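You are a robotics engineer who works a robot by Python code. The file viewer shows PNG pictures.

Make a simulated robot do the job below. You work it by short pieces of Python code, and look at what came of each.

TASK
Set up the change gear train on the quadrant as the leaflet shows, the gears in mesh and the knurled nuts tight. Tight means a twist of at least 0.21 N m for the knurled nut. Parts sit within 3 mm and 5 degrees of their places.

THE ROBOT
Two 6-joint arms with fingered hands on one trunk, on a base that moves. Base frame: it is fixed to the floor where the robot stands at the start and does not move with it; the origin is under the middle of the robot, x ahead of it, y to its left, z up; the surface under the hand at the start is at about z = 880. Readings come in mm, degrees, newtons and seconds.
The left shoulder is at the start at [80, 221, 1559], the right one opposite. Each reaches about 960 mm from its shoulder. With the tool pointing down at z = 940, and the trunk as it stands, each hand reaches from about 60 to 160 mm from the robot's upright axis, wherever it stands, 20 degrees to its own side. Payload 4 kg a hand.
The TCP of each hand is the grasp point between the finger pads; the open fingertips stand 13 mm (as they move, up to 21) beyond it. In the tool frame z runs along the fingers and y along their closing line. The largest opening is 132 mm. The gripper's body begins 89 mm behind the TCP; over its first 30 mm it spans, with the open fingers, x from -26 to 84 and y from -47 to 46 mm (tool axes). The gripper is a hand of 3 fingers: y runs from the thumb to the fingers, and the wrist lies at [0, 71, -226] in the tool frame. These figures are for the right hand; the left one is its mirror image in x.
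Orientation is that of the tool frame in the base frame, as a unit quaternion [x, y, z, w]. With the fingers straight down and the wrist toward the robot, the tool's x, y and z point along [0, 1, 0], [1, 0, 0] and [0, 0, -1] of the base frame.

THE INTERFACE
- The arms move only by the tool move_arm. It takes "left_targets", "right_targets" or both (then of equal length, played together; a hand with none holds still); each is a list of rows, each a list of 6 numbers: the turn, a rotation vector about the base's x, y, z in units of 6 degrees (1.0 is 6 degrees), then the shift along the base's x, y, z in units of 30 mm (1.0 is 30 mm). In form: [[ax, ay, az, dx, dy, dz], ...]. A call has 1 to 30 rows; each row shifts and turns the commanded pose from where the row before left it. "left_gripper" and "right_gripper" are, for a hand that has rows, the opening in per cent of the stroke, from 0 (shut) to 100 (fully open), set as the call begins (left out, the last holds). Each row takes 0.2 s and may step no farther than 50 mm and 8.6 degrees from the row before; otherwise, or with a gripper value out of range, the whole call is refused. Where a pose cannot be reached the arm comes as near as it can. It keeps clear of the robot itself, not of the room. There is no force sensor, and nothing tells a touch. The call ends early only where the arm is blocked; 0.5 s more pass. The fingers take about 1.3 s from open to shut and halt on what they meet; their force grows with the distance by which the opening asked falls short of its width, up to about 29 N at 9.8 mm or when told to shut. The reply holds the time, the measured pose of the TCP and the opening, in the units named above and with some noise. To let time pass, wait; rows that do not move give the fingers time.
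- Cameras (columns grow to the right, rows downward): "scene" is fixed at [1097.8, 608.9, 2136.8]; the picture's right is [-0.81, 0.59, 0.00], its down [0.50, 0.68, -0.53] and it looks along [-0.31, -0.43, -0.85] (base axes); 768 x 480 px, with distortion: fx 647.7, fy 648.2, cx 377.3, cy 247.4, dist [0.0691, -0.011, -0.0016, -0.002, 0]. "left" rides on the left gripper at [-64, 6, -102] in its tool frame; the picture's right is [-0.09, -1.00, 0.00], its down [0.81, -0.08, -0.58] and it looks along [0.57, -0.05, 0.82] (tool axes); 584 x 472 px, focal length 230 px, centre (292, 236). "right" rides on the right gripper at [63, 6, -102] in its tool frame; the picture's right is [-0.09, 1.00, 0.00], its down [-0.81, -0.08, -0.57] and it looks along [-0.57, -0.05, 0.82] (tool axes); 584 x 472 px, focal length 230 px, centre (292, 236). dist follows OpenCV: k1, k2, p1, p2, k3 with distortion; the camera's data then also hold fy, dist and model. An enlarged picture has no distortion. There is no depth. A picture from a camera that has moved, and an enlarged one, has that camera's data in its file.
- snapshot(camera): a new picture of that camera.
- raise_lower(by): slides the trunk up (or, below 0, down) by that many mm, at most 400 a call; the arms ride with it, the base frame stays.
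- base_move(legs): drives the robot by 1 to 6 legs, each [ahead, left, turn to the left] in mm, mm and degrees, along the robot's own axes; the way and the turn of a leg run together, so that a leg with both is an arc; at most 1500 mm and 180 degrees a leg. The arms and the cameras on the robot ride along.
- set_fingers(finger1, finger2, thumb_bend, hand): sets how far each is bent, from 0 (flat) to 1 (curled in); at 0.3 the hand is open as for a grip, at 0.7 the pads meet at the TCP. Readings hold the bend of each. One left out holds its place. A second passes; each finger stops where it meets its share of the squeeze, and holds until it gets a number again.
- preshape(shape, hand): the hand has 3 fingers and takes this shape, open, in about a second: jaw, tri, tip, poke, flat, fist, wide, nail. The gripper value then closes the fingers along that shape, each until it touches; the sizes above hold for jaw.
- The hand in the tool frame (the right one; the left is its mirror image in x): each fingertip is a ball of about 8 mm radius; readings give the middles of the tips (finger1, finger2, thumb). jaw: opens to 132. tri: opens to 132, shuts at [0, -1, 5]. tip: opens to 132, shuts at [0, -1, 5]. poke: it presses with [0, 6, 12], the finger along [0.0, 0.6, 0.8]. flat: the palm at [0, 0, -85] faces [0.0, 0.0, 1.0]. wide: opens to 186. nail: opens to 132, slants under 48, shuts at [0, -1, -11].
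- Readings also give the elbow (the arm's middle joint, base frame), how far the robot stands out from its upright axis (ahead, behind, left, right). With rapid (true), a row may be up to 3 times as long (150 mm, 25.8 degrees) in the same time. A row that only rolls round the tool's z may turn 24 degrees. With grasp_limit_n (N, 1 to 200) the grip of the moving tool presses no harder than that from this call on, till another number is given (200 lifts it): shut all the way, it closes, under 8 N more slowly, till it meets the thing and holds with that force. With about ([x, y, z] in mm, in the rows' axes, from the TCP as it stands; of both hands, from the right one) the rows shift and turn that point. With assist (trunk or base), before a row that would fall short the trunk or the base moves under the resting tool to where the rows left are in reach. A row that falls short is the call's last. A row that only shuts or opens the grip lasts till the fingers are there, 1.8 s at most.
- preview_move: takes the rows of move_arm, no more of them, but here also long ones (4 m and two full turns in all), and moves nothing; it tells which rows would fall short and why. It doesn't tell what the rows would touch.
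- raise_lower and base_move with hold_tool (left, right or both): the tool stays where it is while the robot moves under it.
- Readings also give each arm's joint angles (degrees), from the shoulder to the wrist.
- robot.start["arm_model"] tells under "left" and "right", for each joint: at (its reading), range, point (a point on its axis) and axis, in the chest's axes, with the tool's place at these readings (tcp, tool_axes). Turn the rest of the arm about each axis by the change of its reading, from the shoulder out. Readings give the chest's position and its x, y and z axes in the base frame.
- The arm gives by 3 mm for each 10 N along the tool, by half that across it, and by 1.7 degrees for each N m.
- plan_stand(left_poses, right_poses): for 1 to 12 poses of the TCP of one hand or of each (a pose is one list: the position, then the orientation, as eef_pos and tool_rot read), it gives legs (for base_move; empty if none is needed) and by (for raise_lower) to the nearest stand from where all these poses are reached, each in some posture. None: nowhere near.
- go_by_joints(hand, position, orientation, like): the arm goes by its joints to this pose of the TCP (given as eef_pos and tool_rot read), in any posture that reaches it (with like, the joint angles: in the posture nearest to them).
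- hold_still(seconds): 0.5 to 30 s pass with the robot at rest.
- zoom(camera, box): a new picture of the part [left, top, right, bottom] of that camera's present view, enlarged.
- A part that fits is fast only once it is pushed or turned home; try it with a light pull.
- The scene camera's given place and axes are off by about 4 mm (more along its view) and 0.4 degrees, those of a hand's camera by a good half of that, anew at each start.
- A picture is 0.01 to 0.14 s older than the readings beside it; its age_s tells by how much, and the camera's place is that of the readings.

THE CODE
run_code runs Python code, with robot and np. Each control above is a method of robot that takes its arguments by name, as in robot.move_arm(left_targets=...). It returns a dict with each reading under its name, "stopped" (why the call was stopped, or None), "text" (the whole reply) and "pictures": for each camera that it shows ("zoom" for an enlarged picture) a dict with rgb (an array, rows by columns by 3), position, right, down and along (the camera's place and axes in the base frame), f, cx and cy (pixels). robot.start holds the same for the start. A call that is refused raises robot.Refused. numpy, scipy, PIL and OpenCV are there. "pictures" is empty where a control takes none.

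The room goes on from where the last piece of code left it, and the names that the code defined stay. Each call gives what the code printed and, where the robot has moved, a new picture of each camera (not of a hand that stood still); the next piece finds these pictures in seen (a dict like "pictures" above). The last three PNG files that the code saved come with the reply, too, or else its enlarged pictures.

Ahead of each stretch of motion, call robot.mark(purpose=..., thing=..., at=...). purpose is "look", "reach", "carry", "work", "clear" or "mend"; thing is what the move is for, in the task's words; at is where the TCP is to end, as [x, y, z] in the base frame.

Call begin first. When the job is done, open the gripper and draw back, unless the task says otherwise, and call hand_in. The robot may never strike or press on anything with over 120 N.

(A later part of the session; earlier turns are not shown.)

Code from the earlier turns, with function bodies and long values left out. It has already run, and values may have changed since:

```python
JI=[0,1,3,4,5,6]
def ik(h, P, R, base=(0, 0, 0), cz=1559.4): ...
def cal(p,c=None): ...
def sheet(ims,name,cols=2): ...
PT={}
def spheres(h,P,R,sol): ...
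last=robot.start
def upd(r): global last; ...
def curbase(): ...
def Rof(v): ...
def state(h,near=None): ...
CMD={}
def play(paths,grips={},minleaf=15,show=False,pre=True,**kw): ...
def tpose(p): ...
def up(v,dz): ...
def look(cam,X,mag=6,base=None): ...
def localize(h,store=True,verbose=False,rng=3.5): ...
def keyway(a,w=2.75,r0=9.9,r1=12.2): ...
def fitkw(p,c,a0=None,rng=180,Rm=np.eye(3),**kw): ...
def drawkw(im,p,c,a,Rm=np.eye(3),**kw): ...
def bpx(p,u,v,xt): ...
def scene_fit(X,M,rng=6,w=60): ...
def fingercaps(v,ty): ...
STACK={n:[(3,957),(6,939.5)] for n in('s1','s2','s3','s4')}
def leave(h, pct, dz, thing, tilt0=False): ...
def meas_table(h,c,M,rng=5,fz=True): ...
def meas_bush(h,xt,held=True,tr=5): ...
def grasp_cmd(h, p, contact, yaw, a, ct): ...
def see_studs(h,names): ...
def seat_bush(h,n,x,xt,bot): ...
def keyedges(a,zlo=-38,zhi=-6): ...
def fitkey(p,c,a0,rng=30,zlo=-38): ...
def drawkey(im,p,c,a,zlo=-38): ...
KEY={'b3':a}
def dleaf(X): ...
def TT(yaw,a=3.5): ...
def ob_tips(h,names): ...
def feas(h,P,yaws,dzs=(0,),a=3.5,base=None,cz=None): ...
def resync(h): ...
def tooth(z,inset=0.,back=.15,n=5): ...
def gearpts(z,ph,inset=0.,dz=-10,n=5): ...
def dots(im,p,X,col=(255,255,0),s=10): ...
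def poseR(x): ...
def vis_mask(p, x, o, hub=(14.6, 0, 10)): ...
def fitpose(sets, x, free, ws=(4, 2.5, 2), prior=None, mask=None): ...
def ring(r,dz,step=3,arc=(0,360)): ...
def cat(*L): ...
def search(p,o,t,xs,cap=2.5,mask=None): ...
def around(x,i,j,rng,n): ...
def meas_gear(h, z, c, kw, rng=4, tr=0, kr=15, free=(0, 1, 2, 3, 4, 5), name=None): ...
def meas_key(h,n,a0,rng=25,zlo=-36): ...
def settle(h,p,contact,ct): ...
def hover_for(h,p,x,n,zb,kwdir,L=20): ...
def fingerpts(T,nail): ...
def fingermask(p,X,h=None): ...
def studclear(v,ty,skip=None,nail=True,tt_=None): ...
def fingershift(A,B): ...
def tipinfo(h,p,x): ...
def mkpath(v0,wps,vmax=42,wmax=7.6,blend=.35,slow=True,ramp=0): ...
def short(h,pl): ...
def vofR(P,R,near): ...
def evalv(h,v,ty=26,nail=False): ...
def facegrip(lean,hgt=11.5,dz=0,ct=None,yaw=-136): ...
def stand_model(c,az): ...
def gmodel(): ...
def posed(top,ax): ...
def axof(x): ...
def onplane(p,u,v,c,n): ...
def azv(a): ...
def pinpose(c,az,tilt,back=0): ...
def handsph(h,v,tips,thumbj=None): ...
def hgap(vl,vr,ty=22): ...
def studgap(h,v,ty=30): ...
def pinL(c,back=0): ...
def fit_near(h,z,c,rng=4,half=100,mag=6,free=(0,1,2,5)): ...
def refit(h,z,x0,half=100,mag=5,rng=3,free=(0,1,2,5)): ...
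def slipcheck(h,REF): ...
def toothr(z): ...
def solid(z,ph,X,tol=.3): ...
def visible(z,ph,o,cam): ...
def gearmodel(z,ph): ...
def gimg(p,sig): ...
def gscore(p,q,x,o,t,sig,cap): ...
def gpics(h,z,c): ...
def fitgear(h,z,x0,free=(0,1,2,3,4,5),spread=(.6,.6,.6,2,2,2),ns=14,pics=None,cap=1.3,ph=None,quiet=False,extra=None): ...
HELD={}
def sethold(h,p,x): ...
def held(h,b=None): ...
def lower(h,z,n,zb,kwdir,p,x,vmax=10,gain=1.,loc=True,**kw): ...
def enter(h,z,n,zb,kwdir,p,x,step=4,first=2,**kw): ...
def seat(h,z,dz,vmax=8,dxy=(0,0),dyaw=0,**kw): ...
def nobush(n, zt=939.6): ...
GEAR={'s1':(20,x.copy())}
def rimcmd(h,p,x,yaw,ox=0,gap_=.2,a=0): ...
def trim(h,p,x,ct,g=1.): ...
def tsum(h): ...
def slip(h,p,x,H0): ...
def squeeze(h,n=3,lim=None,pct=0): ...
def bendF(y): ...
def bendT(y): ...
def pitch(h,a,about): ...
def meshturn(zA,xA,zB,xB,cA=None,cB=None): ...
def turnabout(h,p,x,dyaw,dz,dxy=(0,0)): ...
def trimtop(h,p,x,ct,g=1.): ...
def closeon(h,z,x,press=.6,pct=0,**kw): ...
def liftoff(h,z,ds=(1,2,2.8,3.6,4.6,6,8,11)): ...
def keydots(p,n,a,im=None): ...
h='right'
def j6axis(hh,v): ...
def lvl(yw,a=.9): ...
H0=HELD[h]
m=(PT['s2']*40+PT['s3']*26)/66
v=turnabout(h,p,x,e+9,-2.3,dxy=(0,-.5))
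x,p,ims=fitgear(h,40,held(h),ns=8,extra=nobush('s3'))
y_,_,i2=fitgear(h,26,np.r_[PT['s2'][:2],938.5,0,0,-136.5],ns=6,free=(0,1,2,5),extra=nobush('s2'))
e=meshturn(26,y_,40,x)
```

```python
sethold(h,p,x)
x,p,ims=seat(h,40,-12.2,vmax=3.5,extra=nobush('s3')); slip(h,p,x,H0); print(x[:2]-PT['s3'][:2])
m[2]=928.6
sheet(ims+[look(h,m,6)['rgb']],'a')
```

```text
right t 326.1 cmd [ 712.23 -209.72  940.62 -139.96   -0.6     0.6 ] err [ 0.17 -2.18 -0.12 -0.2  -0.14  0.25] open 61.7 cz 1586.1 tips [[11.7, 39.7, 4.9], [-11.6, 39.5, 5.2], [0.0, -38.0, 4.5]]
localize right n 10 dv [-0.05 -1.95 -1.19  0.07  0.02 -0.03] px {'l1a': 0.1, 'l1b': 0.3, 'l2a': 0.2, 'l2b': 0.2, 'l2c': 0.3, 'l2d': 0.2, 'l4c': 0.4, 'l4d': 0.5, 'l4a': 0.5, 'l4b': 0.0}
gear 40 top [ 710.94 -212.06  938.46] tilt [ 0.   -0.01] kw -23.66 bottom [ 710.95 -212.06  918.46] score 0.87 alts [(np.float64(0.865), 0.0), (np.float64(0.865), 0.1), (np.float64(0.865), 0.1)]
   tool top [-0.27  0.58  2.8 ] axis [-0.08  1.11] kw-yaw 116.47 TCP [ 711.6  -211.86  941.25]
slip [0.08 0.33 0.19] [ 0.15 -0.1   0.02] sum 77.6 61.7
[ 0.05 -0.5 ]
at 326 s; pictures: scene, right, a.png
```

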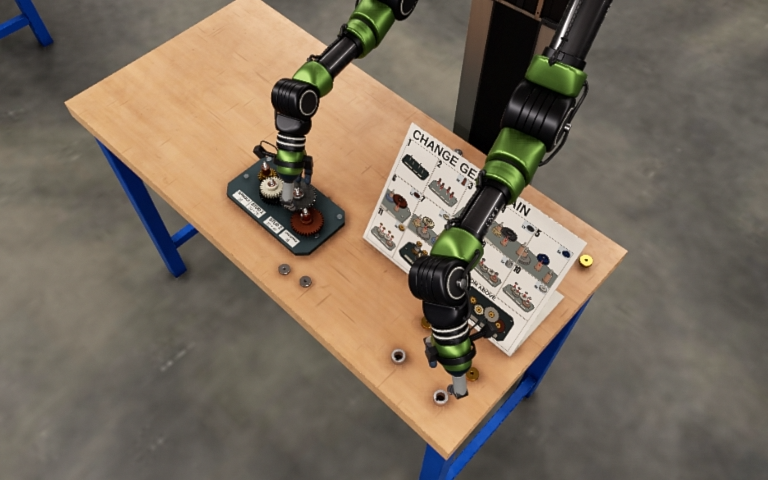

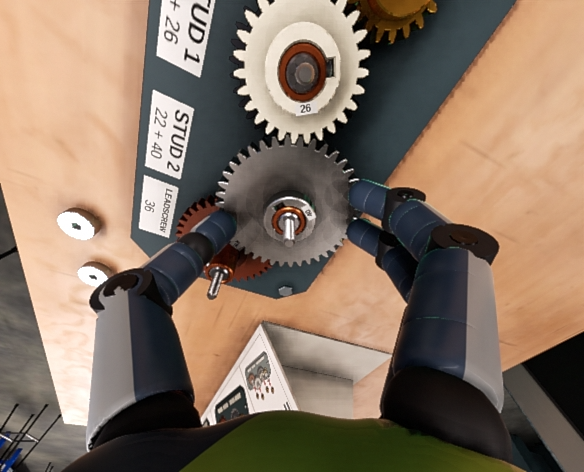

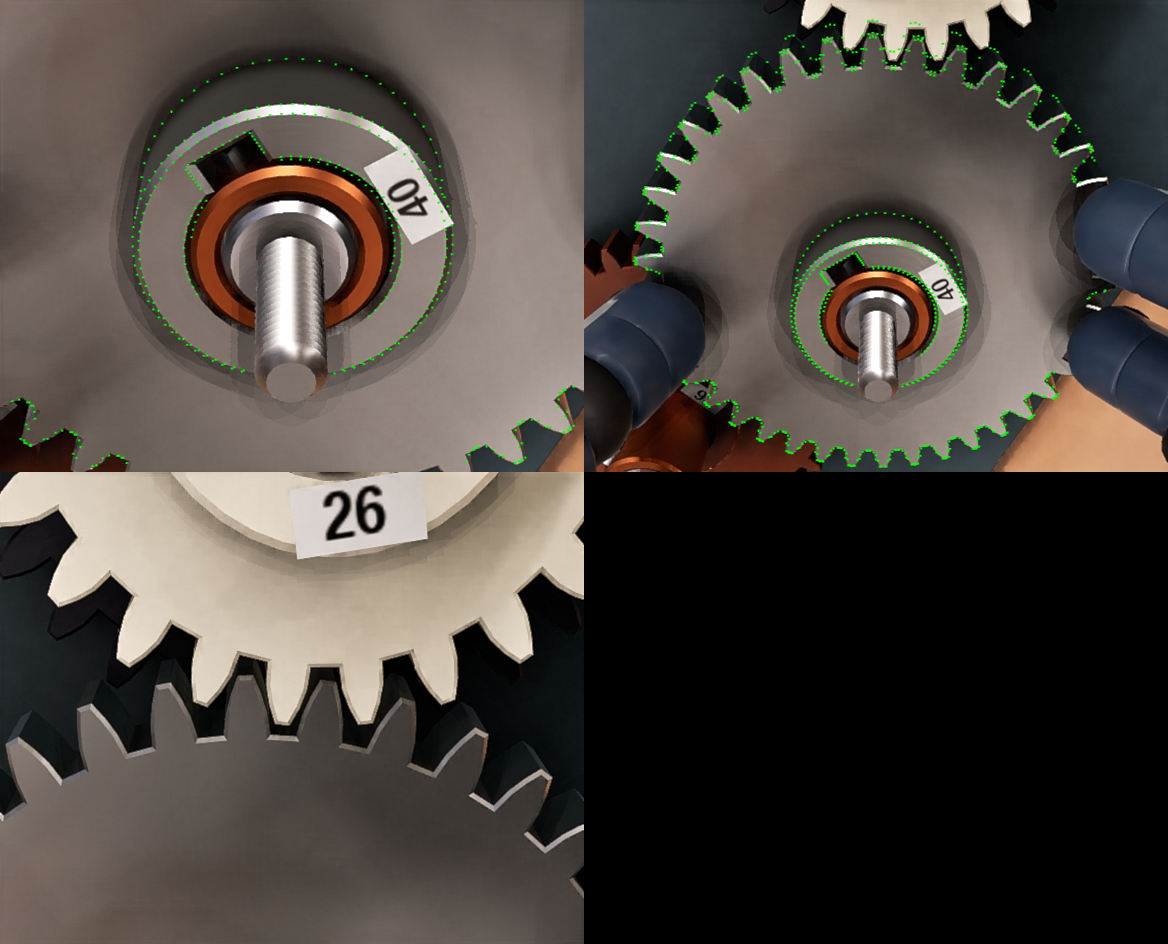

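```python
GEAR['s3u']=(40,x.copy()); STACK['s3']+=[(42,928.6),(14.5,938.6)]
for cz in (1560,1540,1520,1500):
    print('cz',cz)
    for n,P in (('sp2',[741,343,898]),('sp1',[755,226,898]),('n2',[659,342,896]),('n1',[659,201,896]),('w2',[810,-36,893]),('s1',[*PT['s1'][:2],940]),('s2',[*PT['s2'][:2],955]),('s4',[*PT['s4'][:2],940])):
        s=''
        for yw in range(-180,180,15):
            v=np.r_[P,yw,0,0]; S=ik('left',v[:3],Rof(v),curbase()[0],cz)
            if not S: continue
            q=max(S,key=lambda s:s[1]); X,r=spheres('left',v[:3],Rof(v),q); s+=' %d:m%d/l%d'%(yw,q[1],(dleaf(X)-r).min())
        print(' ',n,s)
```

```text
cz 1560
  sp2  -180:m16/l58 -165:m18/l37 -150:m-1/l34 -135:m23/l44
  sp1  -180:m22/l1 -165:m-5/l-1 -150:m17/l0 -135:m40/l7 -120:m33/l21 -105:m20/l55 135:m12/l72 150:m31/l24 165:m39/l9
  n2  -180:m40/l-17 -165:m18/l-21 -150:m-6/l-22 -135:m16/l-20 -120:m38/l-23 -105:m51/l-16 -90:m45/l-6 -75:m37/l12 -60:m23/l41 120:m21/l37 135:m36/l8 150:m44/l-9 165:m50/l-16
  n1  -180:m19/l-26 -165:m-4/l-24 -150:m13/l-27 -135:m35/l-35 -120:m53/l-24 -105:m47/l-27 -90:m38/l-26 -75:m30/l-18 -60:m23/l-8 -45:m17/l6 -30:m14/l23 -15:m13/l39 45:m13/l42 60:m13/l27 75:m16/l10 90:m21/l-6 105:m28/l-18 120:m36/l-23 135:m44/l-25 150:m53/l-27 165:m40/l-32
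  w2  165:m11/l68
  s1  135:m15/l77 150:m0/l79 165:m18/l95
  s2  -180:m35/l61 -165:m26/l82 105:m25/l68 120:m35/l47 135:m18/l40 150:m-7/l41 165:m16/l48
  s4  -180:m23/l5 -165:m43/l7 -150:m51/l10 -135:m44/l21 -120:m36/l37 -105:m21/l69 75:m33/l43 90:m42/l23 105:m50/l9 120:m47/l1 135:m28/l-1 150:m6/l0 165:m1/l2
cz 1540
  sp2  -180:m31/l15 -165:m14/l6 -150:m-2/l4 -135:m25/l9 -120:m28/l26 165:m21/l40
  sp1  -180:m20/l-18 -165:m-5/l-20 -150:m15/l-18 -135:m37/l-14 -120:m41/l-4 -105:m33/l17 -90:m14/l67 135:m31/l20 150:m40/l-2 165:m42/l-12
  n2  -180:m38/l-31 -165:m17/l-32 -150:m-6/l-33 -135:m14/l-30 -120:m36/l-34 -105:m54/l-32 -90:m48/l-25 -75:m40/l-10 -60:m33/l8 -45:m20/l47 105:m16/l46 120:m33/l6 135:m39/l-12 150:m47/l-25 165:m55/l-27
  n1  -180:m17/l-26 -165:m-4/l-27 -150:m12/l-28 -135:m33/l-35 -120:m50/l-30 -105:m44/l-33 -90:m35/l-35 -75:m27/l-32 -60:m19/l-27 -45:m13/l-15 -30:m9/l-3 -15:m6/l11 0:m5/l22 15:m4/l28 30:m4/l24 45:m5/l13 60:m8/l0 75:m12/l-11 90:m17/l-25 105:m24/l-33 120:m33/l-30 135:m41/l-28 150:m50/l-33 165:m37/l-33
  w2  -180:m8/l14 -165:m26/l24 150:m27/l25 165:m6/l14
  s1  -180:m23/l85 120:m28/l54 135:m12/l49 150:m-1/l54 165:m25/l65
  s2  -180:m36/l43 -165:m35/l58 -150:m22/l87 90:m21/l71 105:m34/l40 120:m37/l27 135:m16/l22 150:m-7/l25 165:m14/l32
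  s4  -180:m21/l-6 -165:m40/l-3 -150:m48/l-2 -135:m40/l6 -120:m33/l18 -105:m27/l39 60:m26/l46 75:m31/l19 90:m39/l4 105:m46/l-6 120:m45/l-12 135:m26/l-14 150:m5/l-11 165:m0/l-8
cz 1520
  sp2  -180:m36/l-10 -165:m12/l-17 -150:m-2/l-19 -135:m22/l-14 -120:m37/l-2 -105:m29/l20 150:m19/l40 165:m33/l4
  sp1  -180:m18/l-33 -165:m-5/l-36 -150:m13/l-33 -135:m35/l-32 -120:m48/l-26 -105:m41/l-7 -90:m30/l17 120:m27/l24 135:m39/l-6 150:m46/l-24 165:m39/l-30
  n2  -180:m36/l-35 -165:m15/l-33 -150:m-6/l-35 -135:m13/l-35 -120:m34/l-37 -105:m51/l-42 -90:m45/l-41 -75:m37/l-28 -60:m29/l-16 -45:m24/l10 -30:m14/l58 105:m23/l5 120:m29/l-16 135:m36/l-29 150:m44/l-40 165:m52/l-31
  n1  -180:m16/l-29 -165:m-5/l-31 -150:m11/l-29 -135:m31/l-35 -120:m48/l-35 -105:m41/l-34 -90:m32/l-36 -75:m24/l-40 -60:m16/l-43 -45:m9/l-32 -30:m4/l-25 -15:m1/l-13 0:m0/l-3 15:m-1/l0 30:m0/l-3 45:m0/l-12 60:m3/l-23 75:m8/l-29 90:m14/l-41 105:m21/l-43 120:m30/l-32 135:m39/l-30 150:m47/l-35 165:m36/l-34
  w2  -180:m6/l-12 -165:m31/l-6 -150:m29/l10 135:m30/l14 150:m30/l-4 165:m4/l-12
  s1  -180:m33/l62 -165:m21/l89 105:m29/l42 120:m33/l30 135:m10/l31 150:m-1/l37 165:m22/l47
  s2  -180:m34/l29 -165:m41/l41 -150:m32/l61 90:m31/l38 105:m41/l17 120:m35/l9 135:m15/l7 150:m-7/l10 165:m13/l19
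  s4  -180:m20/l-17 -165:m38/l-14 -150:m45/l-13 -135:m37/l-6 -120:m30/l2 -105:m23/l16 -90:m19/l39 45:m18/l53 60:m22/l20 75:m28/l-1 90:m36/l-13 105:m43/l-22 120:m42/l-26 135:m25/l-26 150:m5/l-21 165:m0/l-19
cz 1500
  sp2  -180:m33/l-32 -165:m11/l-38 -150:m-3/l-39 -135:m20/l-35 -120:m41/l-23 -105:m38/l-9 -90:m26/l22 150:m32/l3 165:m40/l-19
  sp1  -180:m16/l-43 -165:m-5/l-45 -150:m12/l-42 -135:m33/l-40 -120:m51/l-45 -105:m47/l-27 -90:m39/l-11 -75:m26/l25 105:m21/l34 120:m36/l-7 135:m45/l-27 150:m52/l-43 165:m37/l-38
  n2  -180:m34/l-35 -165:m14/l-35 -150:m-6/l-35 -135:m12/l-35 -120:m32/l-39 -105:m49/l-45 -90:m42/l-46 -75:m34/l-38 -60:m26/l-37 -45:m20/l-16 -30:m15/l8 90:m15/l5 105:m19/l-20 120:m25/l-34 135:m33/l-38 150:m41/l-44 165:m49/l-35
  n1  -180:m15/l-33 -165:m-5/l-34 -150:m10/l-31 -135:m29/l-35 -120:m46/l-35 -105:m38/l-35 -90:m29/l-38 -75:m21/l-45 -60:m13/l-48 -45:m6/l-40 -30:m1/l-45 -15:m-2/l-32 0:m-5/l-26 15:m-6/l-24 30:m-5/l-25 45:m-3/l-32 60:m0/l-43 75:m5/l-37 90:m11/l-46 105:m19/l-45 120:m27/l-35 135:m36/l-32 150:m45/l-35 165:m34/l-35
  w2  -180:m5/l-34 -165:m28/l-29 -150:m38/l-17 -135:m28/l7 120:m29/l9 135:m38/l-14 150:m27/l-26 165:m3/l-34
  s1  -180:m40/l47 -165:m32/l66 90:m25/l43 105:m36/l19 120:m30/l13 135:m9/l17 150:m-2/l24 165:m20/l34
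  s2  -180:m32/l17 -165:m47/l28 -150:m39/l43 -135:m26/l70 75:m25/l48 90:m38/l14 105:m46/l-1 120:m33/l-5 135:m13/l-6 150:m-7/l0 165:m12/l8
  s4  -180:m19/l-25 -165:m37/l-23 -150:m42/l-21 -135:m35/l-16 -120:m27/l-11 -105:m20/l-1 -90:m14/l13 -75:m12/l42 30:m12/l59 45:m13/l21 60:m18/l-1 75:m25/l-20 90:m33/l-28 105:m41/l-36 120:m41/l-38 135:m23/l-34 150:m4/l-32 165:m0/l-28
at 326 s; pictures: none, as the robot has not moved
```

```python
v1=up(CMD[h],55); v1[4:]=0
robot.mark(purpose='clear',thing='40-tooth gear',at=[float(a) for a in v1[:3]])
r=play({h:np.r_[[CMD[h]]*2,mkpath(CMD[h],[v1],vmax=25,slow=False)]},{h:52},pre=False)
localize(h)
y_,_,i1=fitgear(h,20,np.r_[PT['s1'][:2],918.5,0,0,-60.9],ns=6,free=(0,1,2,5),extra=nobush('s1'))
ims=[look(h,np.r_[PT[n][:2],930],5)['rgb'] for n in('s1','s4')]
sheet(i1+ims,'a')
```

```text
right t 328.3 cmd [ 712.23 -209.72  995.62 -139.96    0.      0.  ] err [ 0.17  0.32 -0.92 -0.2  -0.06  0.41] open 68.8 cz 1586.1 tips [[12.5, 42.0, 4.8], [-10.8, 41.8, 5.1], [-0.2, -43.8, 3.6]]
localize right n 10 dv [-0.38 -2.36 -0.51  0.02 -0.06  0.03] px {'l1a': 0.2, 'l1b': 0.2, 'l2a': 0.1, 'l2b': 0.1, 'l2c': 0.2, 'l2d': 0.1, 'l4c': 0.2, 'l4d': 0.5, 'l4a': 0.1, 'l4b': 0.1}
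gear 20 top [ 729.89 -319.64  919.34] tilt [0. 0.] kw -60.91 bottom [ 729.89 -319.64  899.34] score 0.77 alts [(np.float64(0.772), 0.0), (np.float64(0.772), 0.0), (np.float64(0.772), 0.0)]
   tool top [95.33 55.75 75.58] axis [-0.17  0.3 ] kw-yaw 79.22 TCP [ 712.03 -210.66  994.92]
at 328 s; pictures: scene, right, a.png
```

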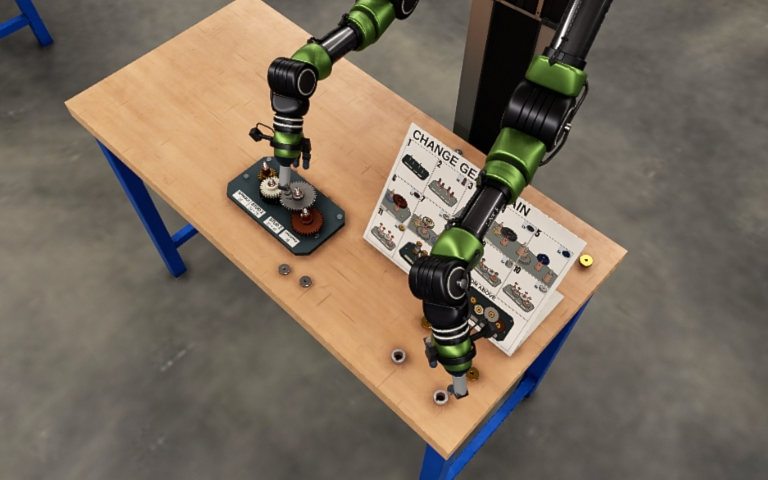

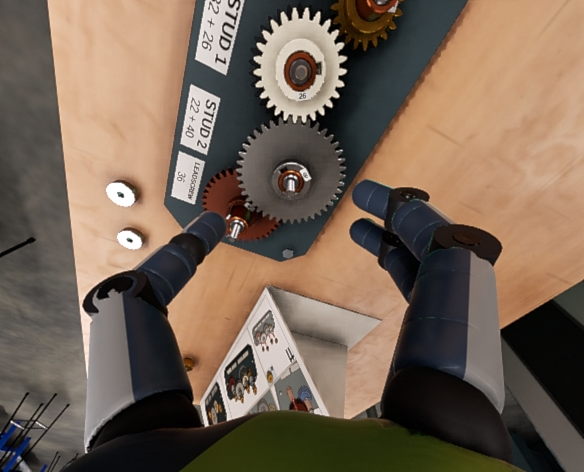

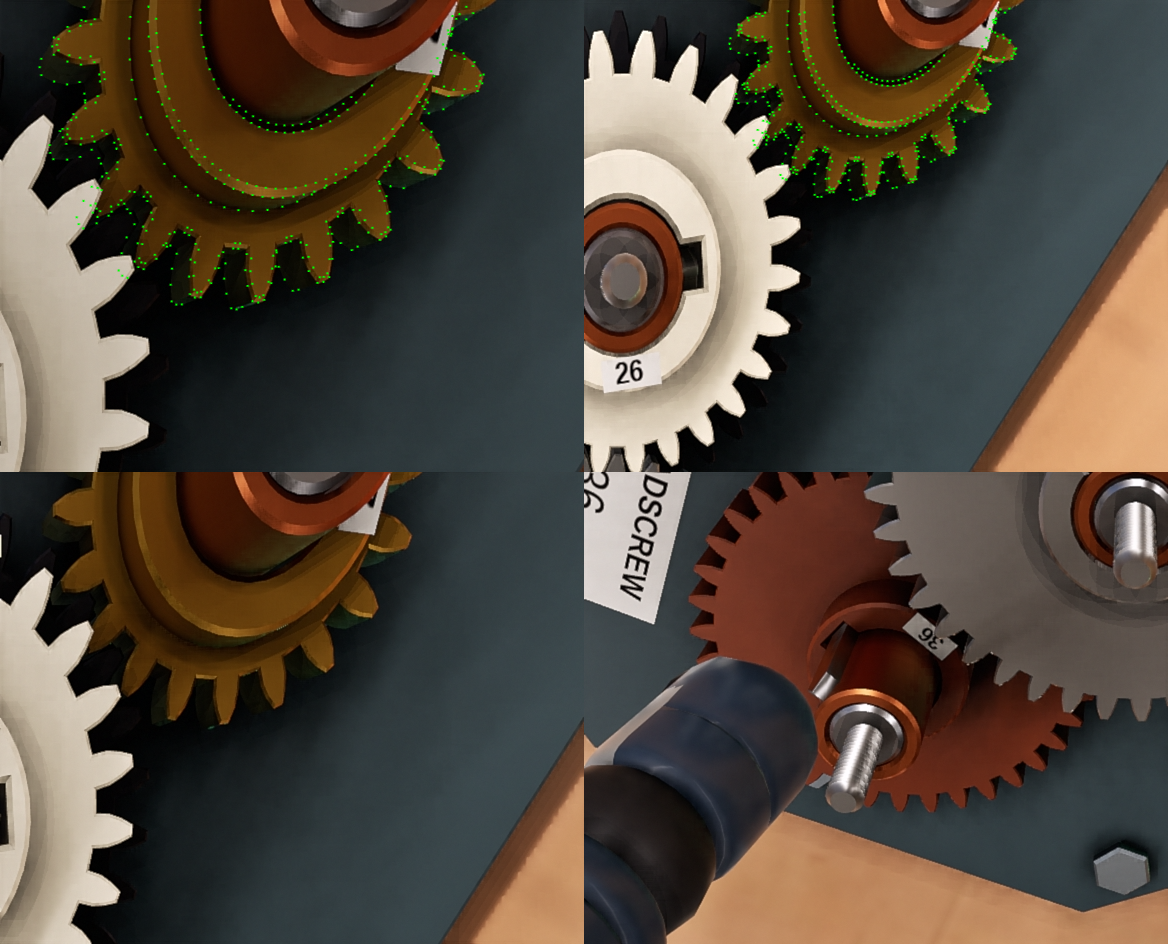

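```python
def nodisc(n,R_,z_):
    def f(p,X):
        o=cal(p)['position']; t=(z_-X[:,2])/(o[2]-X[:,2]); Y=X+(o-X)*t[:,None]
        return ~((t>0)&(np.linalg.norm(Y[:,:2]-PT[n][:2],axis=1)<R_))
    return f
def both(*fs): return lambda p,X: np.all([f(p,X) for f in fs],0)
y_,_,i1=fitgear(h,36,np.r_[PT['s4'][:2],918.5,0,0,-14],ns=10,free=(0,1,2,5),extra=both(nobush('s4'),nodisc('s3',43,928.6),nodisc('s3',43,918.6)))
GEAR['s4']=(36,y_); KEY['s4']=y_[5]+1
xs2,p,i2=fitgear('left',0,[741.1,342.8,900,0,0,-2],ns=14,spread=(2,2,1,1,1,4),free=(0,1,2,5))
sheet(i1+i2,'a')
```

```text
gear 36 top [ 726.02 -154.89  918.5 ] tilt [0. 0.] kw -11.45 bottom [ 726.02 -154.89  898.5 ] score 0.81 alts [(np.float64(0.814), 0.0), (np.float64(0.814), 0.0), (np.float64(0.814), 0.0)]
   tool top [-33.61 -46.87  76.28] axis [-0.17  0.3 ] kw-yaw 128.69 TCP [ 712.03 -210.66  994.92]
gear 0 top [740.13 342.06 898.36] tilt [0. 0.] kw -1.47 bottom [740.13 342.06 878.36] score 0.94 alts [(np.float64(0.937), 0.0), (np.float64(0.937), 0.0), (np.float64(0.937), 0.0)]
   tool top [ -1.62   0.18 121.5 ] axis [ 0.31 -0.08] kw-yaw 103.62 TCP [ 741.05  341.81 1019.86]
at 328 s; pictures: a.png
```

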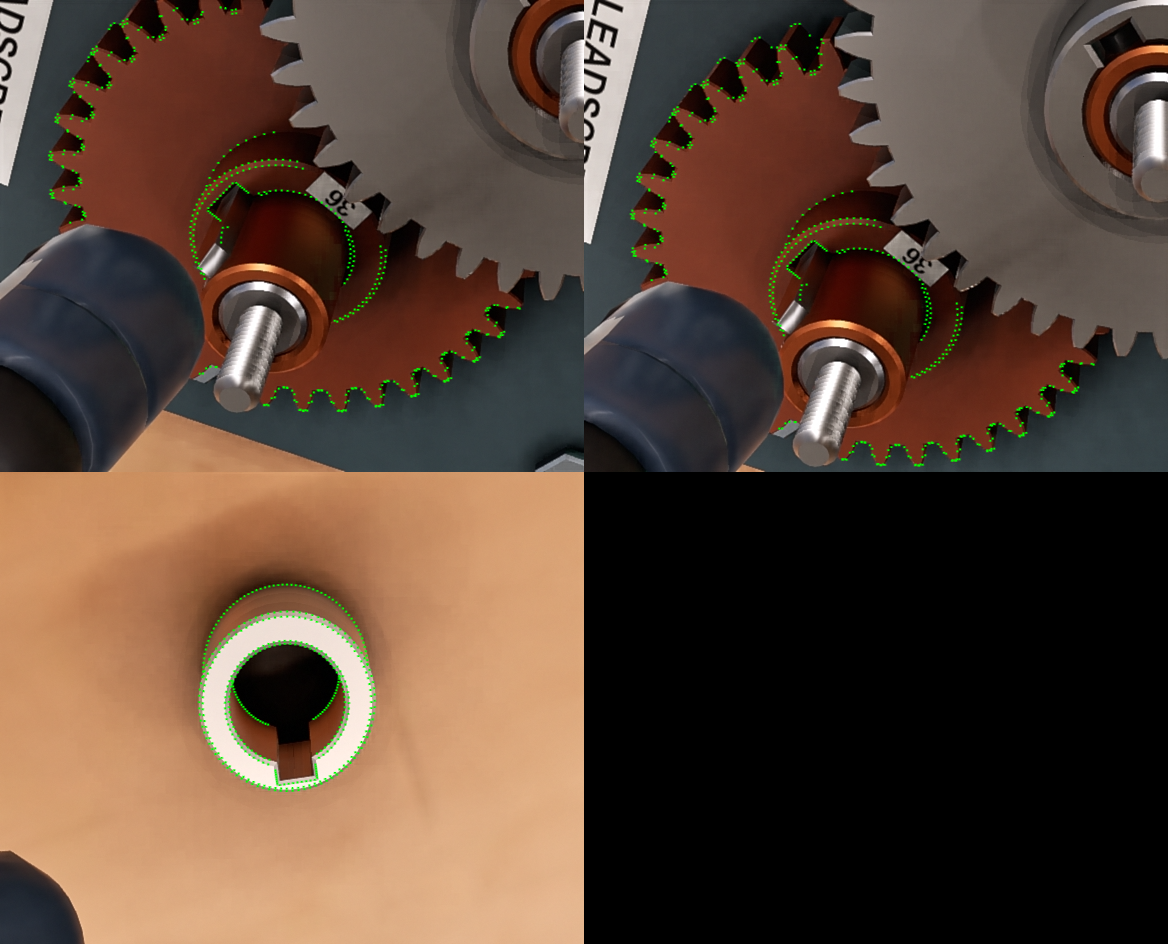

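```python
def chk(hh,pl,cz,other=None,show=False):
    b_,_=curbase(); out=[]
    for v in pl:
        S=ik(hh,v[:3],Rof(v),b_,cz)
        if not S: out.append((None,None,None,None)); continue
        q=max(S,key=lambda s:s[1]); X,r=spheres(hh,v[:3],Rof(v),q); g=None
        if other is not None:
            oh='right' if hh=='left' else 'left'; ov=np.array(other,float); So=ik(oh,ov[:3],Rof(ov),b_,cz); Y,ro=spheres(oh,ov[:3],Rof(ov),max(So,key=lambda s:s[1])); g=round((np.linalg.norm(X[:,None]-Y[None],axis=2)-r[:,None]-ro[None]).min())
        out.append((round(q[1]),round((dleaf(X)-r).min()),g,q[0][JI].round(0).tolist()))
    for v,o in zip(pl,out):
        if show: print(v[:4].round(0),o)
    return out
park=[560,-440,975,-125,0,0]
for cz in (1556,1546):
    print(cz)
    for yw in (-120,-125,-130,-135): print(yw,chk('left',[np.array([740.5,342.4,z_,yw,0,0]) for z_ in (897,930,990)],cz))
pl=mkpath([740.5,342.4,897,-130,0,0],[[745,340,960,-130],[800,200,1010,-135],[810,0,1020,-150],[770,-220,1005,-175],[730,-319,988,-189.5],[730,-319,938,-189.5]])
_=chk('left',pl,1552,park,True)
```

```text
1556
-120 [(13, 69, None, [8.0, 46.0, 15.0, -43.0, -35.0, -113.0]), (37, 32, None, [8.0, 37.0, 39.0, -32.0, -46.0, -127.0]), (37, 29, None, [8.0, 33.0, 56.0, -27.0, -58.0, -135.0])]
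-125 [(21, 50, None, [8.0, 42.0, 23.0, -36.0, -34.0, -124.0]), (38, 27, None, [8.0, 36.0, 41.0, -29.0, -44.0, -134.0]), (31, 26, None, [8.0, 32.0, 57.0, -24.0, -56.0, -141.0])]
-130 [(24, 41, None, [9.0, 40.0, 26.0, -31.0, -33.0, -133.0]), (31, 23, None, [9.0, 35.0, 42.0, -25.0, -42.0, -141.0]), (24, 24, None, [9.0, 32.0, 58.0, -20.0, -54.0, -148.0])]
-135 [(26, 35, None, [9.0, 39.0, 28.0, -25.0, -32.0, -143.0]), (23, 21, None, [9.0, 34.0, 43.0, -20.0, -41.0, -149.0]), (18, 22, None, [9.0, 31.0, 59.0, -16.0, -53.0, -154.0])]
1546
-120 [(25, 37, None, [8.0, 41.0, 27.0, -37.0, -40.0, -120.0]), (40, 20, None, [8.0, 36.0, 42.0, -31.0, -48.0, -128.0]), (36, 20, None, [8.0, 33.0, 58.0, -27.0, -59.0, -136.0])]
-125 [(28, 28, None, [8.0, 39.0, 30.0, -33.0, -38.0, -128.0]), (37, 15, None, [8.0, 35.0, 44.0, -28.0, -46.0, -135.0]), (30, 18, None, [8.0, 32.0, 59.0, -23.0, -57.0, -142.0])]
-130 [(30, 22, None, [9.0, 38.0, 32.0, -28.0, -36.0, -137.0]), (29, 12, None, [9.0, 34.0, 46.0, -24.0, -45.0, -143.0]), (24, 15, None, [9.0, 31.0, 60.0, -20.0, -56.0, -148.0])]
-135 [(27, 18, None, [9.0, 37.0, 34.0, -23.0, -35.0, -145.0]), (22, 9, None, [9.0, 33.0, 47.0, -19.0, -43.0, -150.0]), (17, 13, None, [9.0, 31.0, 61.0, -16.0, -54.0, -155.0])]
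[ 742.  342.  920. -130.] (32, 22, 351, [9.0, 36.0, 39.0, -26.0, -41.0, -140.0])
[ 748.  333.  959. -130.] (28, 20, 346, [8.0, 33.0, 51.0, -22.0, -49.0, -144.0])
[ 762.  297.  975. -132.] (29, 21, 339, [4.0, 32.0, 55.0, -23.0, -53.0, -143.0])
[ 776.  260.  989. -133.] (31, 24, 331, [0.0, 32.0, 57.0, -24.0, -56.0, -141.0])
[ 790.  222. 1001. -134.] (33, 26, 322, [-4.0, 33.0, 59.0, -25.0, -59.0, -139.0])
[ 799.  182. 1009. -137.] (34, 27, 313, [-7.0, 33.0, 60.0, -25.0, -61.0, -138.0])
[ 803.  141. 1013. -139.] (34, 26, 302, [-11.0, 32.0, 62.0, -26.0, -62.0, -138.0])
[ 805.   99. 1015. -143.] (35, 26, 291, [-15.0, 32.0, 63.0, -26.0, -63.0, -137.0])
[ 807.   57. 1017. -146.] (35, 27, 281, [-19.0, 32.0, 63.0, -26.0, -63.0, -137.0])
[ 807.   16. 1018. -149.] (35, 28, 271, [-23.0, 32.0, 62.0, -26.0, -64.0, -137.0])
[ 804.  -26. 1017. -153.] (35, 28, 261, [-27.0, 32.0, 62.0, -26.0, -63.0, -137.0])
[ 798.  -67. 1015. -158.] (35, 29, 251, [-30.0, 32.0, 62.0, -26.0, -63.0, -137.0])
[ 790. -109. 1013. -162.] (34, 30, 241, [-34.0, 33.0, 61.0, -26.0, -62.0, -138.0])
[ 783. -150. 1010. -167.] (33, 34, 229, [-37.0, 33.0, 59.0, -25.0, -60.0, -139.0])
[ 775. -191. 1007. -172.] (33, 39, 196, [-41.0, 35.0, 56.0, -25.0, -58.0, -139.0])
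[ 765. -231. 1003. -177.] (32, 46, 162, [-44.0, 36.0, 53.0, -25.0, -56.0, -140.0])
[ 750. -270.  996. -182.] (30, 56, 129, [-48.0, 37.0, 50.0, -24.0, -54.0, -142.0])
[ 734. -308.  989. -188.] (29, 69, 96, [-51.0, 39.0, 46.0, -23.0, -50.0, -143.0])
[ 730. -319.  953. -190.] (30, 80, 70, [-52.0, 43.0, 32.0, -26.0, -41.0, -138.0])
[ 730. -319.  938. -190.] (21, 90, 64, [-52.0, 46.0, 23.0, -30.0, -36.0, -134.0])
at 328 s; pictures: none, as the robot has not moved
```

```python
def trunk(by,**kw):
    c0=last['chest position'][2]; r=upd(robot.raise_lower(by=float(by),**kw)); d=r['chest position'][2]-c0
    for hh in CMD:
        if kw.get('hold_tool') not in (hh,'both'): CMD[hh]=up(CMD[hh],by)
    print('trunk',d,r['chest position'],r['stopped'],{hh:(state(hh,CMD[hh][3])-CMD[hh]).round(1) for hh in CMD}); return r
robot.mark(purpose='reach',thing='spacer',at=[740.5,342.4,898.])
plR=mkpath(CMD['right'],[[560,-440,1007,-125,0,0]],vmax=42); plL=mkpath(CMD['left'],[[740.5,342.4,965,-127,0,0]],vmax=12,wmax=4)
short('right',plR); short('left',plL)
r=play({'right':plR,'left':plL},{'right':30})
r=trunk(-32)
h='left'
x,p,ims=fitgear(h,0,[740.5,342.4,900,0,0,-1.5],ns=12,spread=(2,2,1,1,1,3),free=(0,1,2,5)); sheet(ims,'a')
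```

```text
8 rows; min margin 21 min leaf 181 gap 348
7 rows; min margin 35 min leaf 54 gap 351
right t 330.5 cmd [ 560. -440. 1007. -125.    0.    0.] err [-3.4  -1.2  -1.3  -0.28  0.15 -0.29] open 38.9 cz 1586.5 tips [[11.9, 27.3, 4.3], [-11.7, 28.2, 4.4], [0.4, -28.8, 4.4]]
left t 330.5 cmd [ 740.5  342.4  965.  -127.     0.     0. ] err [ 0.5  -0.6   0.1  -0.2   0.07 -0.15] open 38.3 cz 1586.5 tips [[-11.6, 27.4, 4.9], [12.1, 28.2, 5.5], [-0.6, -29.1, 4.9]]
trunk -33.09999999999991 [157.4, -181.7, 1553.4] None {'left': array([ 1.8, -0.4,  0.8, -0.2,  0.1, -0.1]), 'right': array([-3.3,  0.4,  0. , -0.3, -0.1, -0.1])}
gear 0 top [740.53 343.33 899.15] tilt [0. 0.] kw -1.78 bottom [740.53 343.33 879.15] score 0.92 alts [(np.float64(0.919), 1.0), (np.float64(0.919), 1.0), (np.float64(0.918), 0.9)]
   tool top [-0.88  0.73 34.54] axis [ 0.07 -0.08] kw-yaw 125.43 TCP [741.61 343.37 933.69]
at 332 s; pictures: scene, right, left, a.png
```

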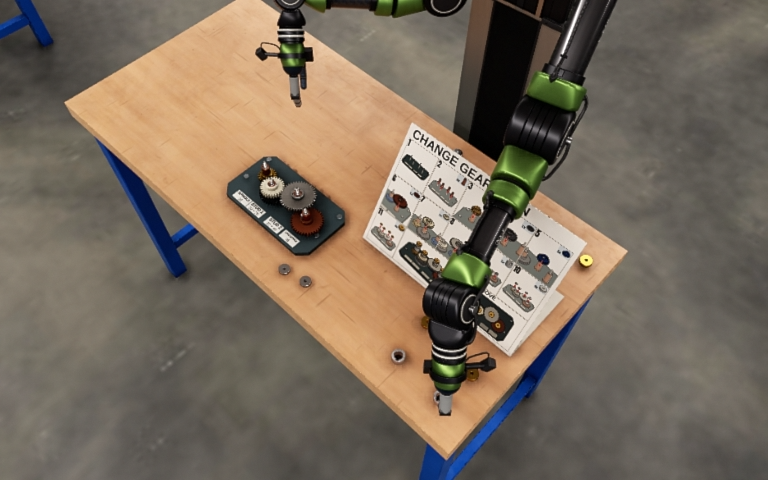

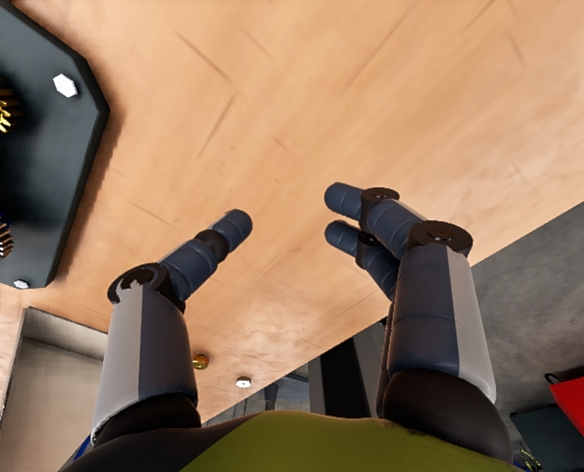

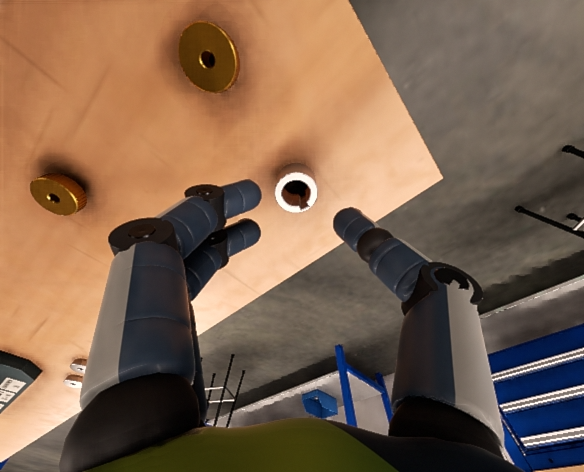

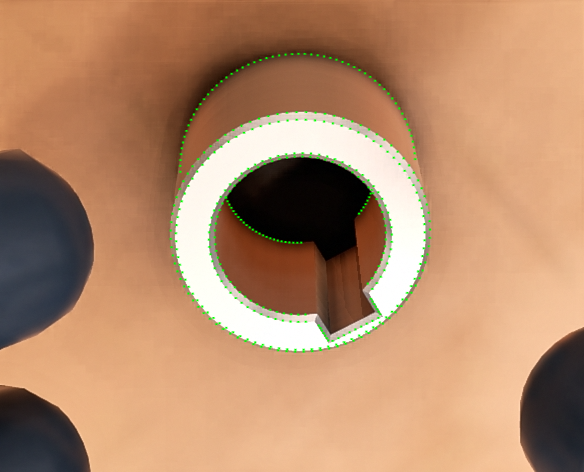

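```python
v=grasp_cmd(h,p,x[:3],-127,0,[-.4,1.5,-2.])
r=play({h:mkpath(CMD[h],[v],vmax=14)},pre=True)
x,p,ims=fitgear(h,0,x,ns=8,free=(0,1,2,5)); tipinfo(h,p,x); sheet(ims,'a')
```

```text
left t 333.6 cmd [ 740.65  343.32  896.46 -127.      0.     -0.  ] err [ 2.45  1.18  1.24 -0.2   0.07 -0.15] open 38.3 cz 1553.4 tips [[-11.6, 27.4, 4.9], [12.1, 28.2, 5.5], [-0.6, -29.1, 4.9]]
gear 0 top [740.86 342.18 900.12] tilt [0. 0.] kw -1.97 bottom [740.86 342.18 880.12] score 0.93 alts [(np.float64(0.926), 0.0), (np.float64(0.926), 0.0), (np.float64(0.926), 0.6)]
   tool top [-2.13  2.65 -2.08] axis [ 0.13 -0.07] kw-yaw 125.11 TCP [744.16 343.01 898.06]
tips below top [7.  7.6 6.9] radius [26.5 29.2 31.8]
at 334 s; pictures: scene, left, a.png
```

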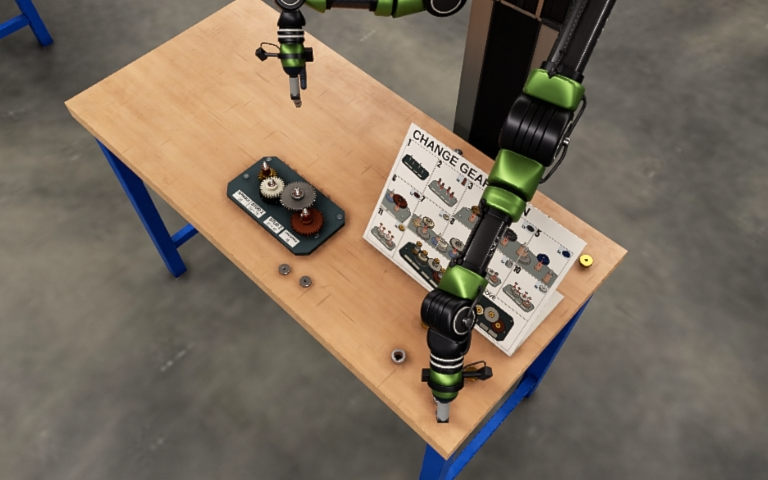

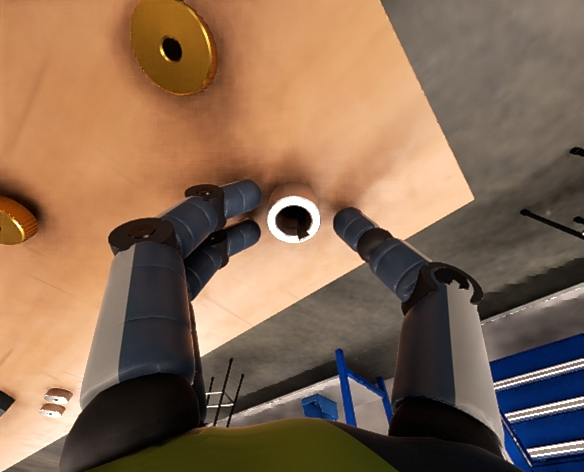

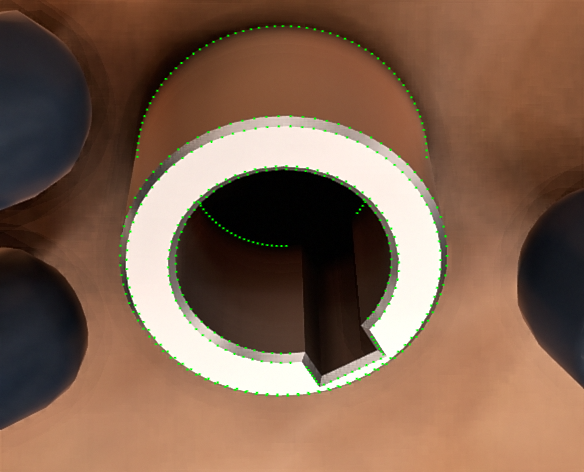

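```python
P,R=tpose(p); d=x[:3]-(P+R@np.array([-.4,1.8,-2.1])); print(d)
v=CMD[h]+np.r_[d,0,0,0]
r=play({h:np.array([v]*4)},{h:0},pre=False,grasp_limit_n=15); print(tsum(h))
x,p,ims=fitgear(h,0,x,ns=8); tipinfo(h,p,x); sethold(h,p,x); sheet(ims,'a')
```

```text
[-1.89  0.36 -0.03]
left t 335.0 cmd [ 738.75  343.68  896.43 -127.      0.      0.  ] err [ 0.85 -0.78  1.57 -0.2   0.07 -0.15] open 19.2 cz 1553.4 tips [[-12.7, 17.5, 4.5], [11.9, 19.0, 6.1], [0.0, -17.3, 3.1]]
35.5
gear 0 top [739.33 340.88 900.68] tilt [ 2.04 -1.48] kw -2.78 bottom [739.85 341.59 880.7 ] score 0.96 alts [(np.float64(0.963), 0.1), (np.float64(0.962), 0.3), (np.float64(0.962), 0.2)]
   tool top [ 0.75  3.96 -2.52] axis [0.1  2.44] kw-yaw 124.33 TCP [741.13 344.49 898.16]
tips below top [6.5 8.  6.5] radius [19.3 19.  21. ]
at 335 s; pictures: scene, left, a.png
```

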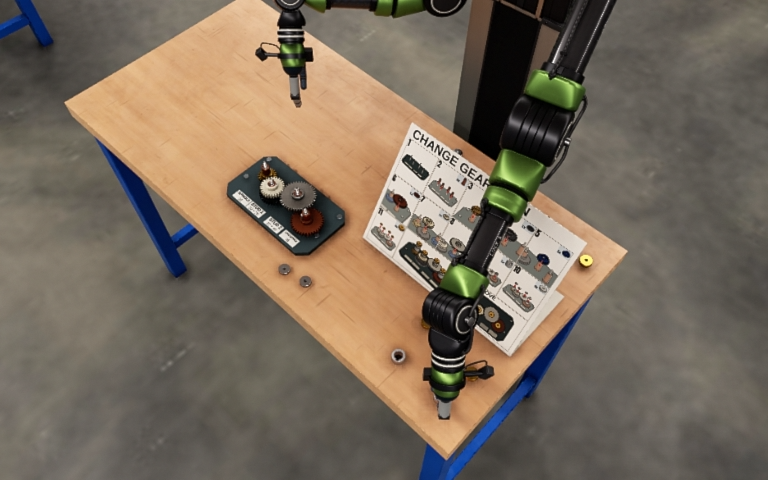

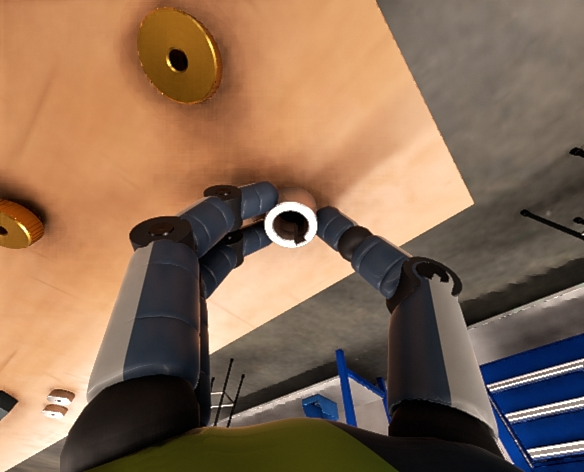

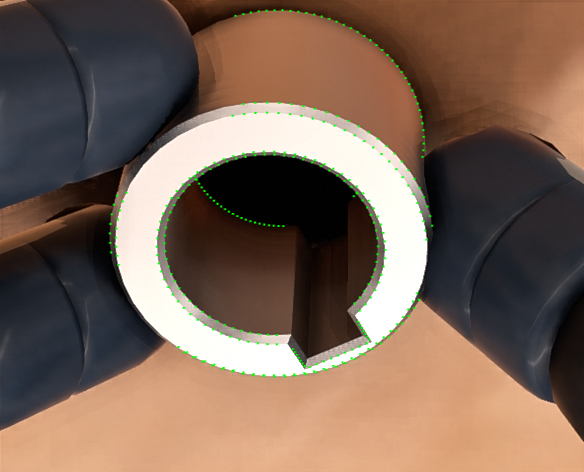

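```python
robot.mark(purpose='carry',thing='spacer',at=[float(PT['s1'][0]),float(PT['s1'][1]),936.])
x,p,ims=liftoff(h,0,(2,5,10,17,24)); sheet(ims,'a')
```

```text
left t 336.7 cmd [ 738.75  343.68  920.43 -127.      0.      0.  ] err [ 0.75 -1.78  2.17 -0.2   0.07 -0.15] open 19.2 cz 1553.4 tips [[-12.7, 17.5, 4.5], [11.9, 19.0, 6.1], [0.1, -17.3, 3.3]]
gear 0 top [739.19 339.8  924.46] tilt [ 2.09 -1.47] kw -3.31 bottom [739.7  340.53 904.48] score 0.96 alts [(np.float64(0.958), 0.0), (np.float64(0.958), 0.5), (np.float64(0.958), 0.4)]
   tool top [ 0.87  3.93 -2.31] axis [0.14 2.59] kw-yaw 123.88 TCP [740.87 343.45 922.15]
tips below top [6.2 7.7 6.6] radius [19.4 19.  21. ]
slip [ 0.13 -0.03  0.21] [ 0.15 -0.07  0.45] sum 35.5 19.2
at 337 s; pictures: scene, left, a.png
```

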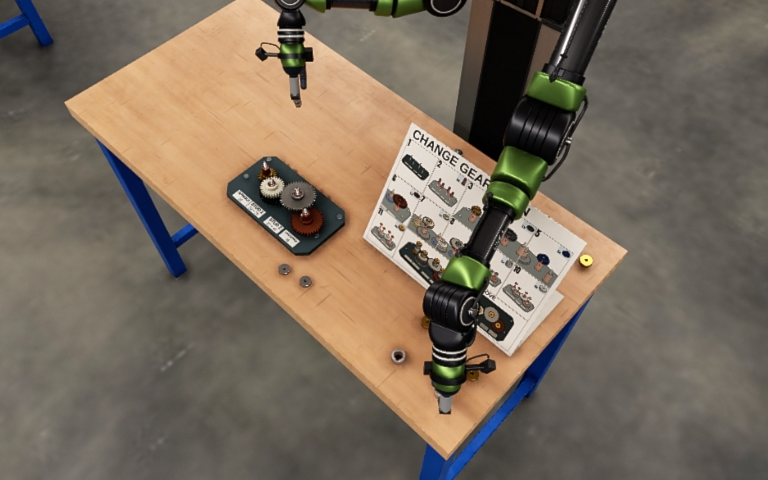

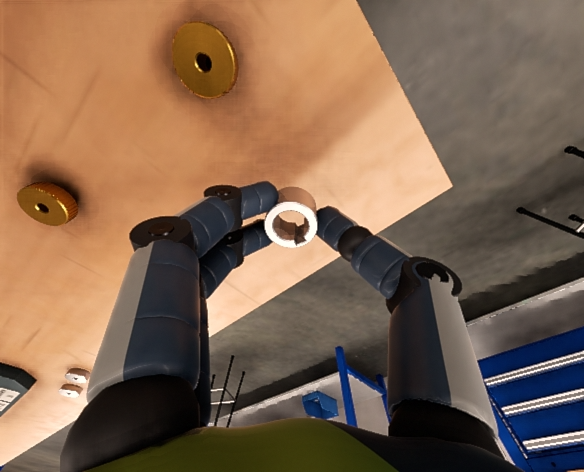

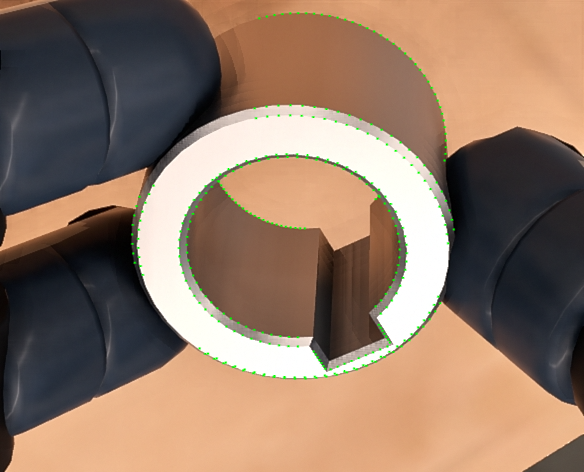

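```python
sethold(h,p,x); H0=HELD[h]
v=hover_for(h,p,x,'s1',968,-61); vs=hover_for(h,p,x,'s1',918.5,-61); print(v,vs)
print(chk(h,[v,vs],1553,CMD['right']))
pl=mkpath(CMD[h],[[750,325,965,-128],[800,200,1005,-134],[812,0,1015,-149],[770,-220,1000,-173,*v[4:]*.7],v],vmax=38,ramp=1)
_=chk(h,pl,1553,CMD['right'],True)
```

```text
[ 731.91 -318.62  983.79 -184.69    0.12    2.56] [ 731.91 -318.62  934.29 -184.69    0.12    2.56]
[(35, 88, 89, [-52.0, 44.0, 37.0, -25.0, -50.0, -137.0]), (None, None, None, None)]
[ 743.  337.  937. -127.] (34, 21, 348, [8.0, 34.0, 45.0, -26.0, -46.0, -138.0])
[ 753.  317.  967. -128.] (32, 22, 343, [6.0, 33.0, 53.0, -24.0, -52.0, -140.0])
[ 767.  283.  978. -130.] (33, 23, 336, [2.0, 32.0, 55.0, -25.0, -55.0, -139.0])
[ 780.  250.  989. -132.] (34, 26, 329, [-1.0, 33.0, 57.0, -26.0, -57.0, -138.0])
[ 792.  215.  999. -133.] (35, 28, 321, [-4.0, 33.0, 57.0, -26.0, -59.0, -137.0])
[ 800.  179. 1005. -136.] (36, 28, 312, [-8.0, 33.0, 59.0, -26.0, -60.0, -136.0])
[ 804.  141. 1008. -138.] (36, 27, 302, [-11.0, 32.0, 60.0, -27.0, -61.0, -136.0])
[ 806.  104. 1010. -141.] (36, 27, 293, [-15.0, 32.0, 61.0, -27.0, -62.0, -136.0])
[ 808.   66. 1012. -144.] (37, 28, 284, [-18.0, 32.0, 61.0, -27.0, -63.0, -135.0])
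[ 809.   28. 1013. -147.] (37, 30, 275, [-22.0, 33.0, 61.0, -27.0, -63.0, -135.0])
[ 807.   -9. 1013. -150.] (37, 31, 266, [-25.0, 33.0, 60.0, -27.0, -63.0, -135.0])
[ 803.  -47. 1012. -154.] (37, 31, 257, [-28.0, 33.0, 60.0, -27.0, -63.0, -135.0])
[ 796.  -84. 1009. -158.] (36, 32, 247, [-32.0, 33.0, 59.0, -27.0, -62.0, -136.0])
[ 789. -121. 1007. -162.] (36, 34, 238, [-35.0, 34.0, 57.0, -26.0, -61.0, -136.0])
[ 782. -158. 1004. -166.] (35, 38, 221, [-38.0, 35.0, 55.0, -26.0, -60.0, -137.0])
[ 775. -195. 1002. -170.] (35, 44, 192, [-41.0, 37.0, 52.0, -26.0, -58.0, -137.0])
[ 765. -231.  998. -174.] (35, 52, 163, [-44.0, 38.0, 49.0, -25.0, -57.0, -137.0])
[ 752. -266.  992. -178.] (35, 63, 133, [-47.0, 40.0, 45.0, -25.0, -54.0, -137.0])
[ 739. -301.  987. -183.] (35, 78, 103, [-50.0, 42.0, 40.0, -25.0, -52.0, -137.0])
[ 732. -319.  984. -185.] (35, 88, 89, [-52.0, 44.0, 37.0, -25.0, -50.0, -137.0])
at 337 s; pictures: none, as the robot has not moved
```

```python
v=up(v,18)
pl=mkpath(CMD[h],[[750,325,965,-128],[800,200,1005,-134],[812,0,1015,-149],[770,-220,1008,-173,*v[4:]*.7],v],vmax=38,ramp=1)
r=play({h:pl})
r=trunk(-20)
localize(h); x,p,ims=fitgear(h,0,held(h),ns=10); slip(h,p,x,H0)
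bot=x[:3]+poseR(x)@[0,0,-20]; print(bot-PT['s1'])
sheet(ims,'a')
```

```text
left t 342.1 cmd [ 731.91 -318.62 1001.79 -184.69    0.12    2.56] err [ 0.99  0.82 -3.29 -0.1  -0.11 -0.21] open 18.1 cz 1555.3 tips [[-12.7, 17.5, 4.5], [11.2, 18.4, 6.1], [0.1, -17.3, 3.3]]
trunk -21.700000000000045 [158.2, -185.2, 1533.6] None {'left': array([ 1.9,  0.2, -0.9, -0.1, -0.2, -0.3]), 'right': array([-1.7, -1.3, -1.3, -0.3, -0.1, -0.2])}
localize left n 3 dv [ 1.05 -0.26  0.35  0.01  0.02  0.  ] px {'l0a': 0.4, 'l1a': 0.2, 'l1b': 0.2}
gear 0 top [ 730.73 -319.21  983.3 ] tilt [0.1  0.81] kw -61.60 bottom [ 730.44 -319.17  963.3 ] score 0.81 alts [(np.float64(0.813), 0.2), (np.float64(0.813), 0.2), (np.float64(0.807), 1.9)]
   tool top [ 0.96  3.5  -2.19] axis [0.32 1.6 ] kw-yaw -236.83 TCP [ 734.2  -318.54  980.97]
slip [ 0.09 -0.43  0.12] [-1.  -0.2  0.7] sum 35.2 18.1
[0.3  0.22 6.13]
at 343 s; pictures: scene, right, left, a.png
```

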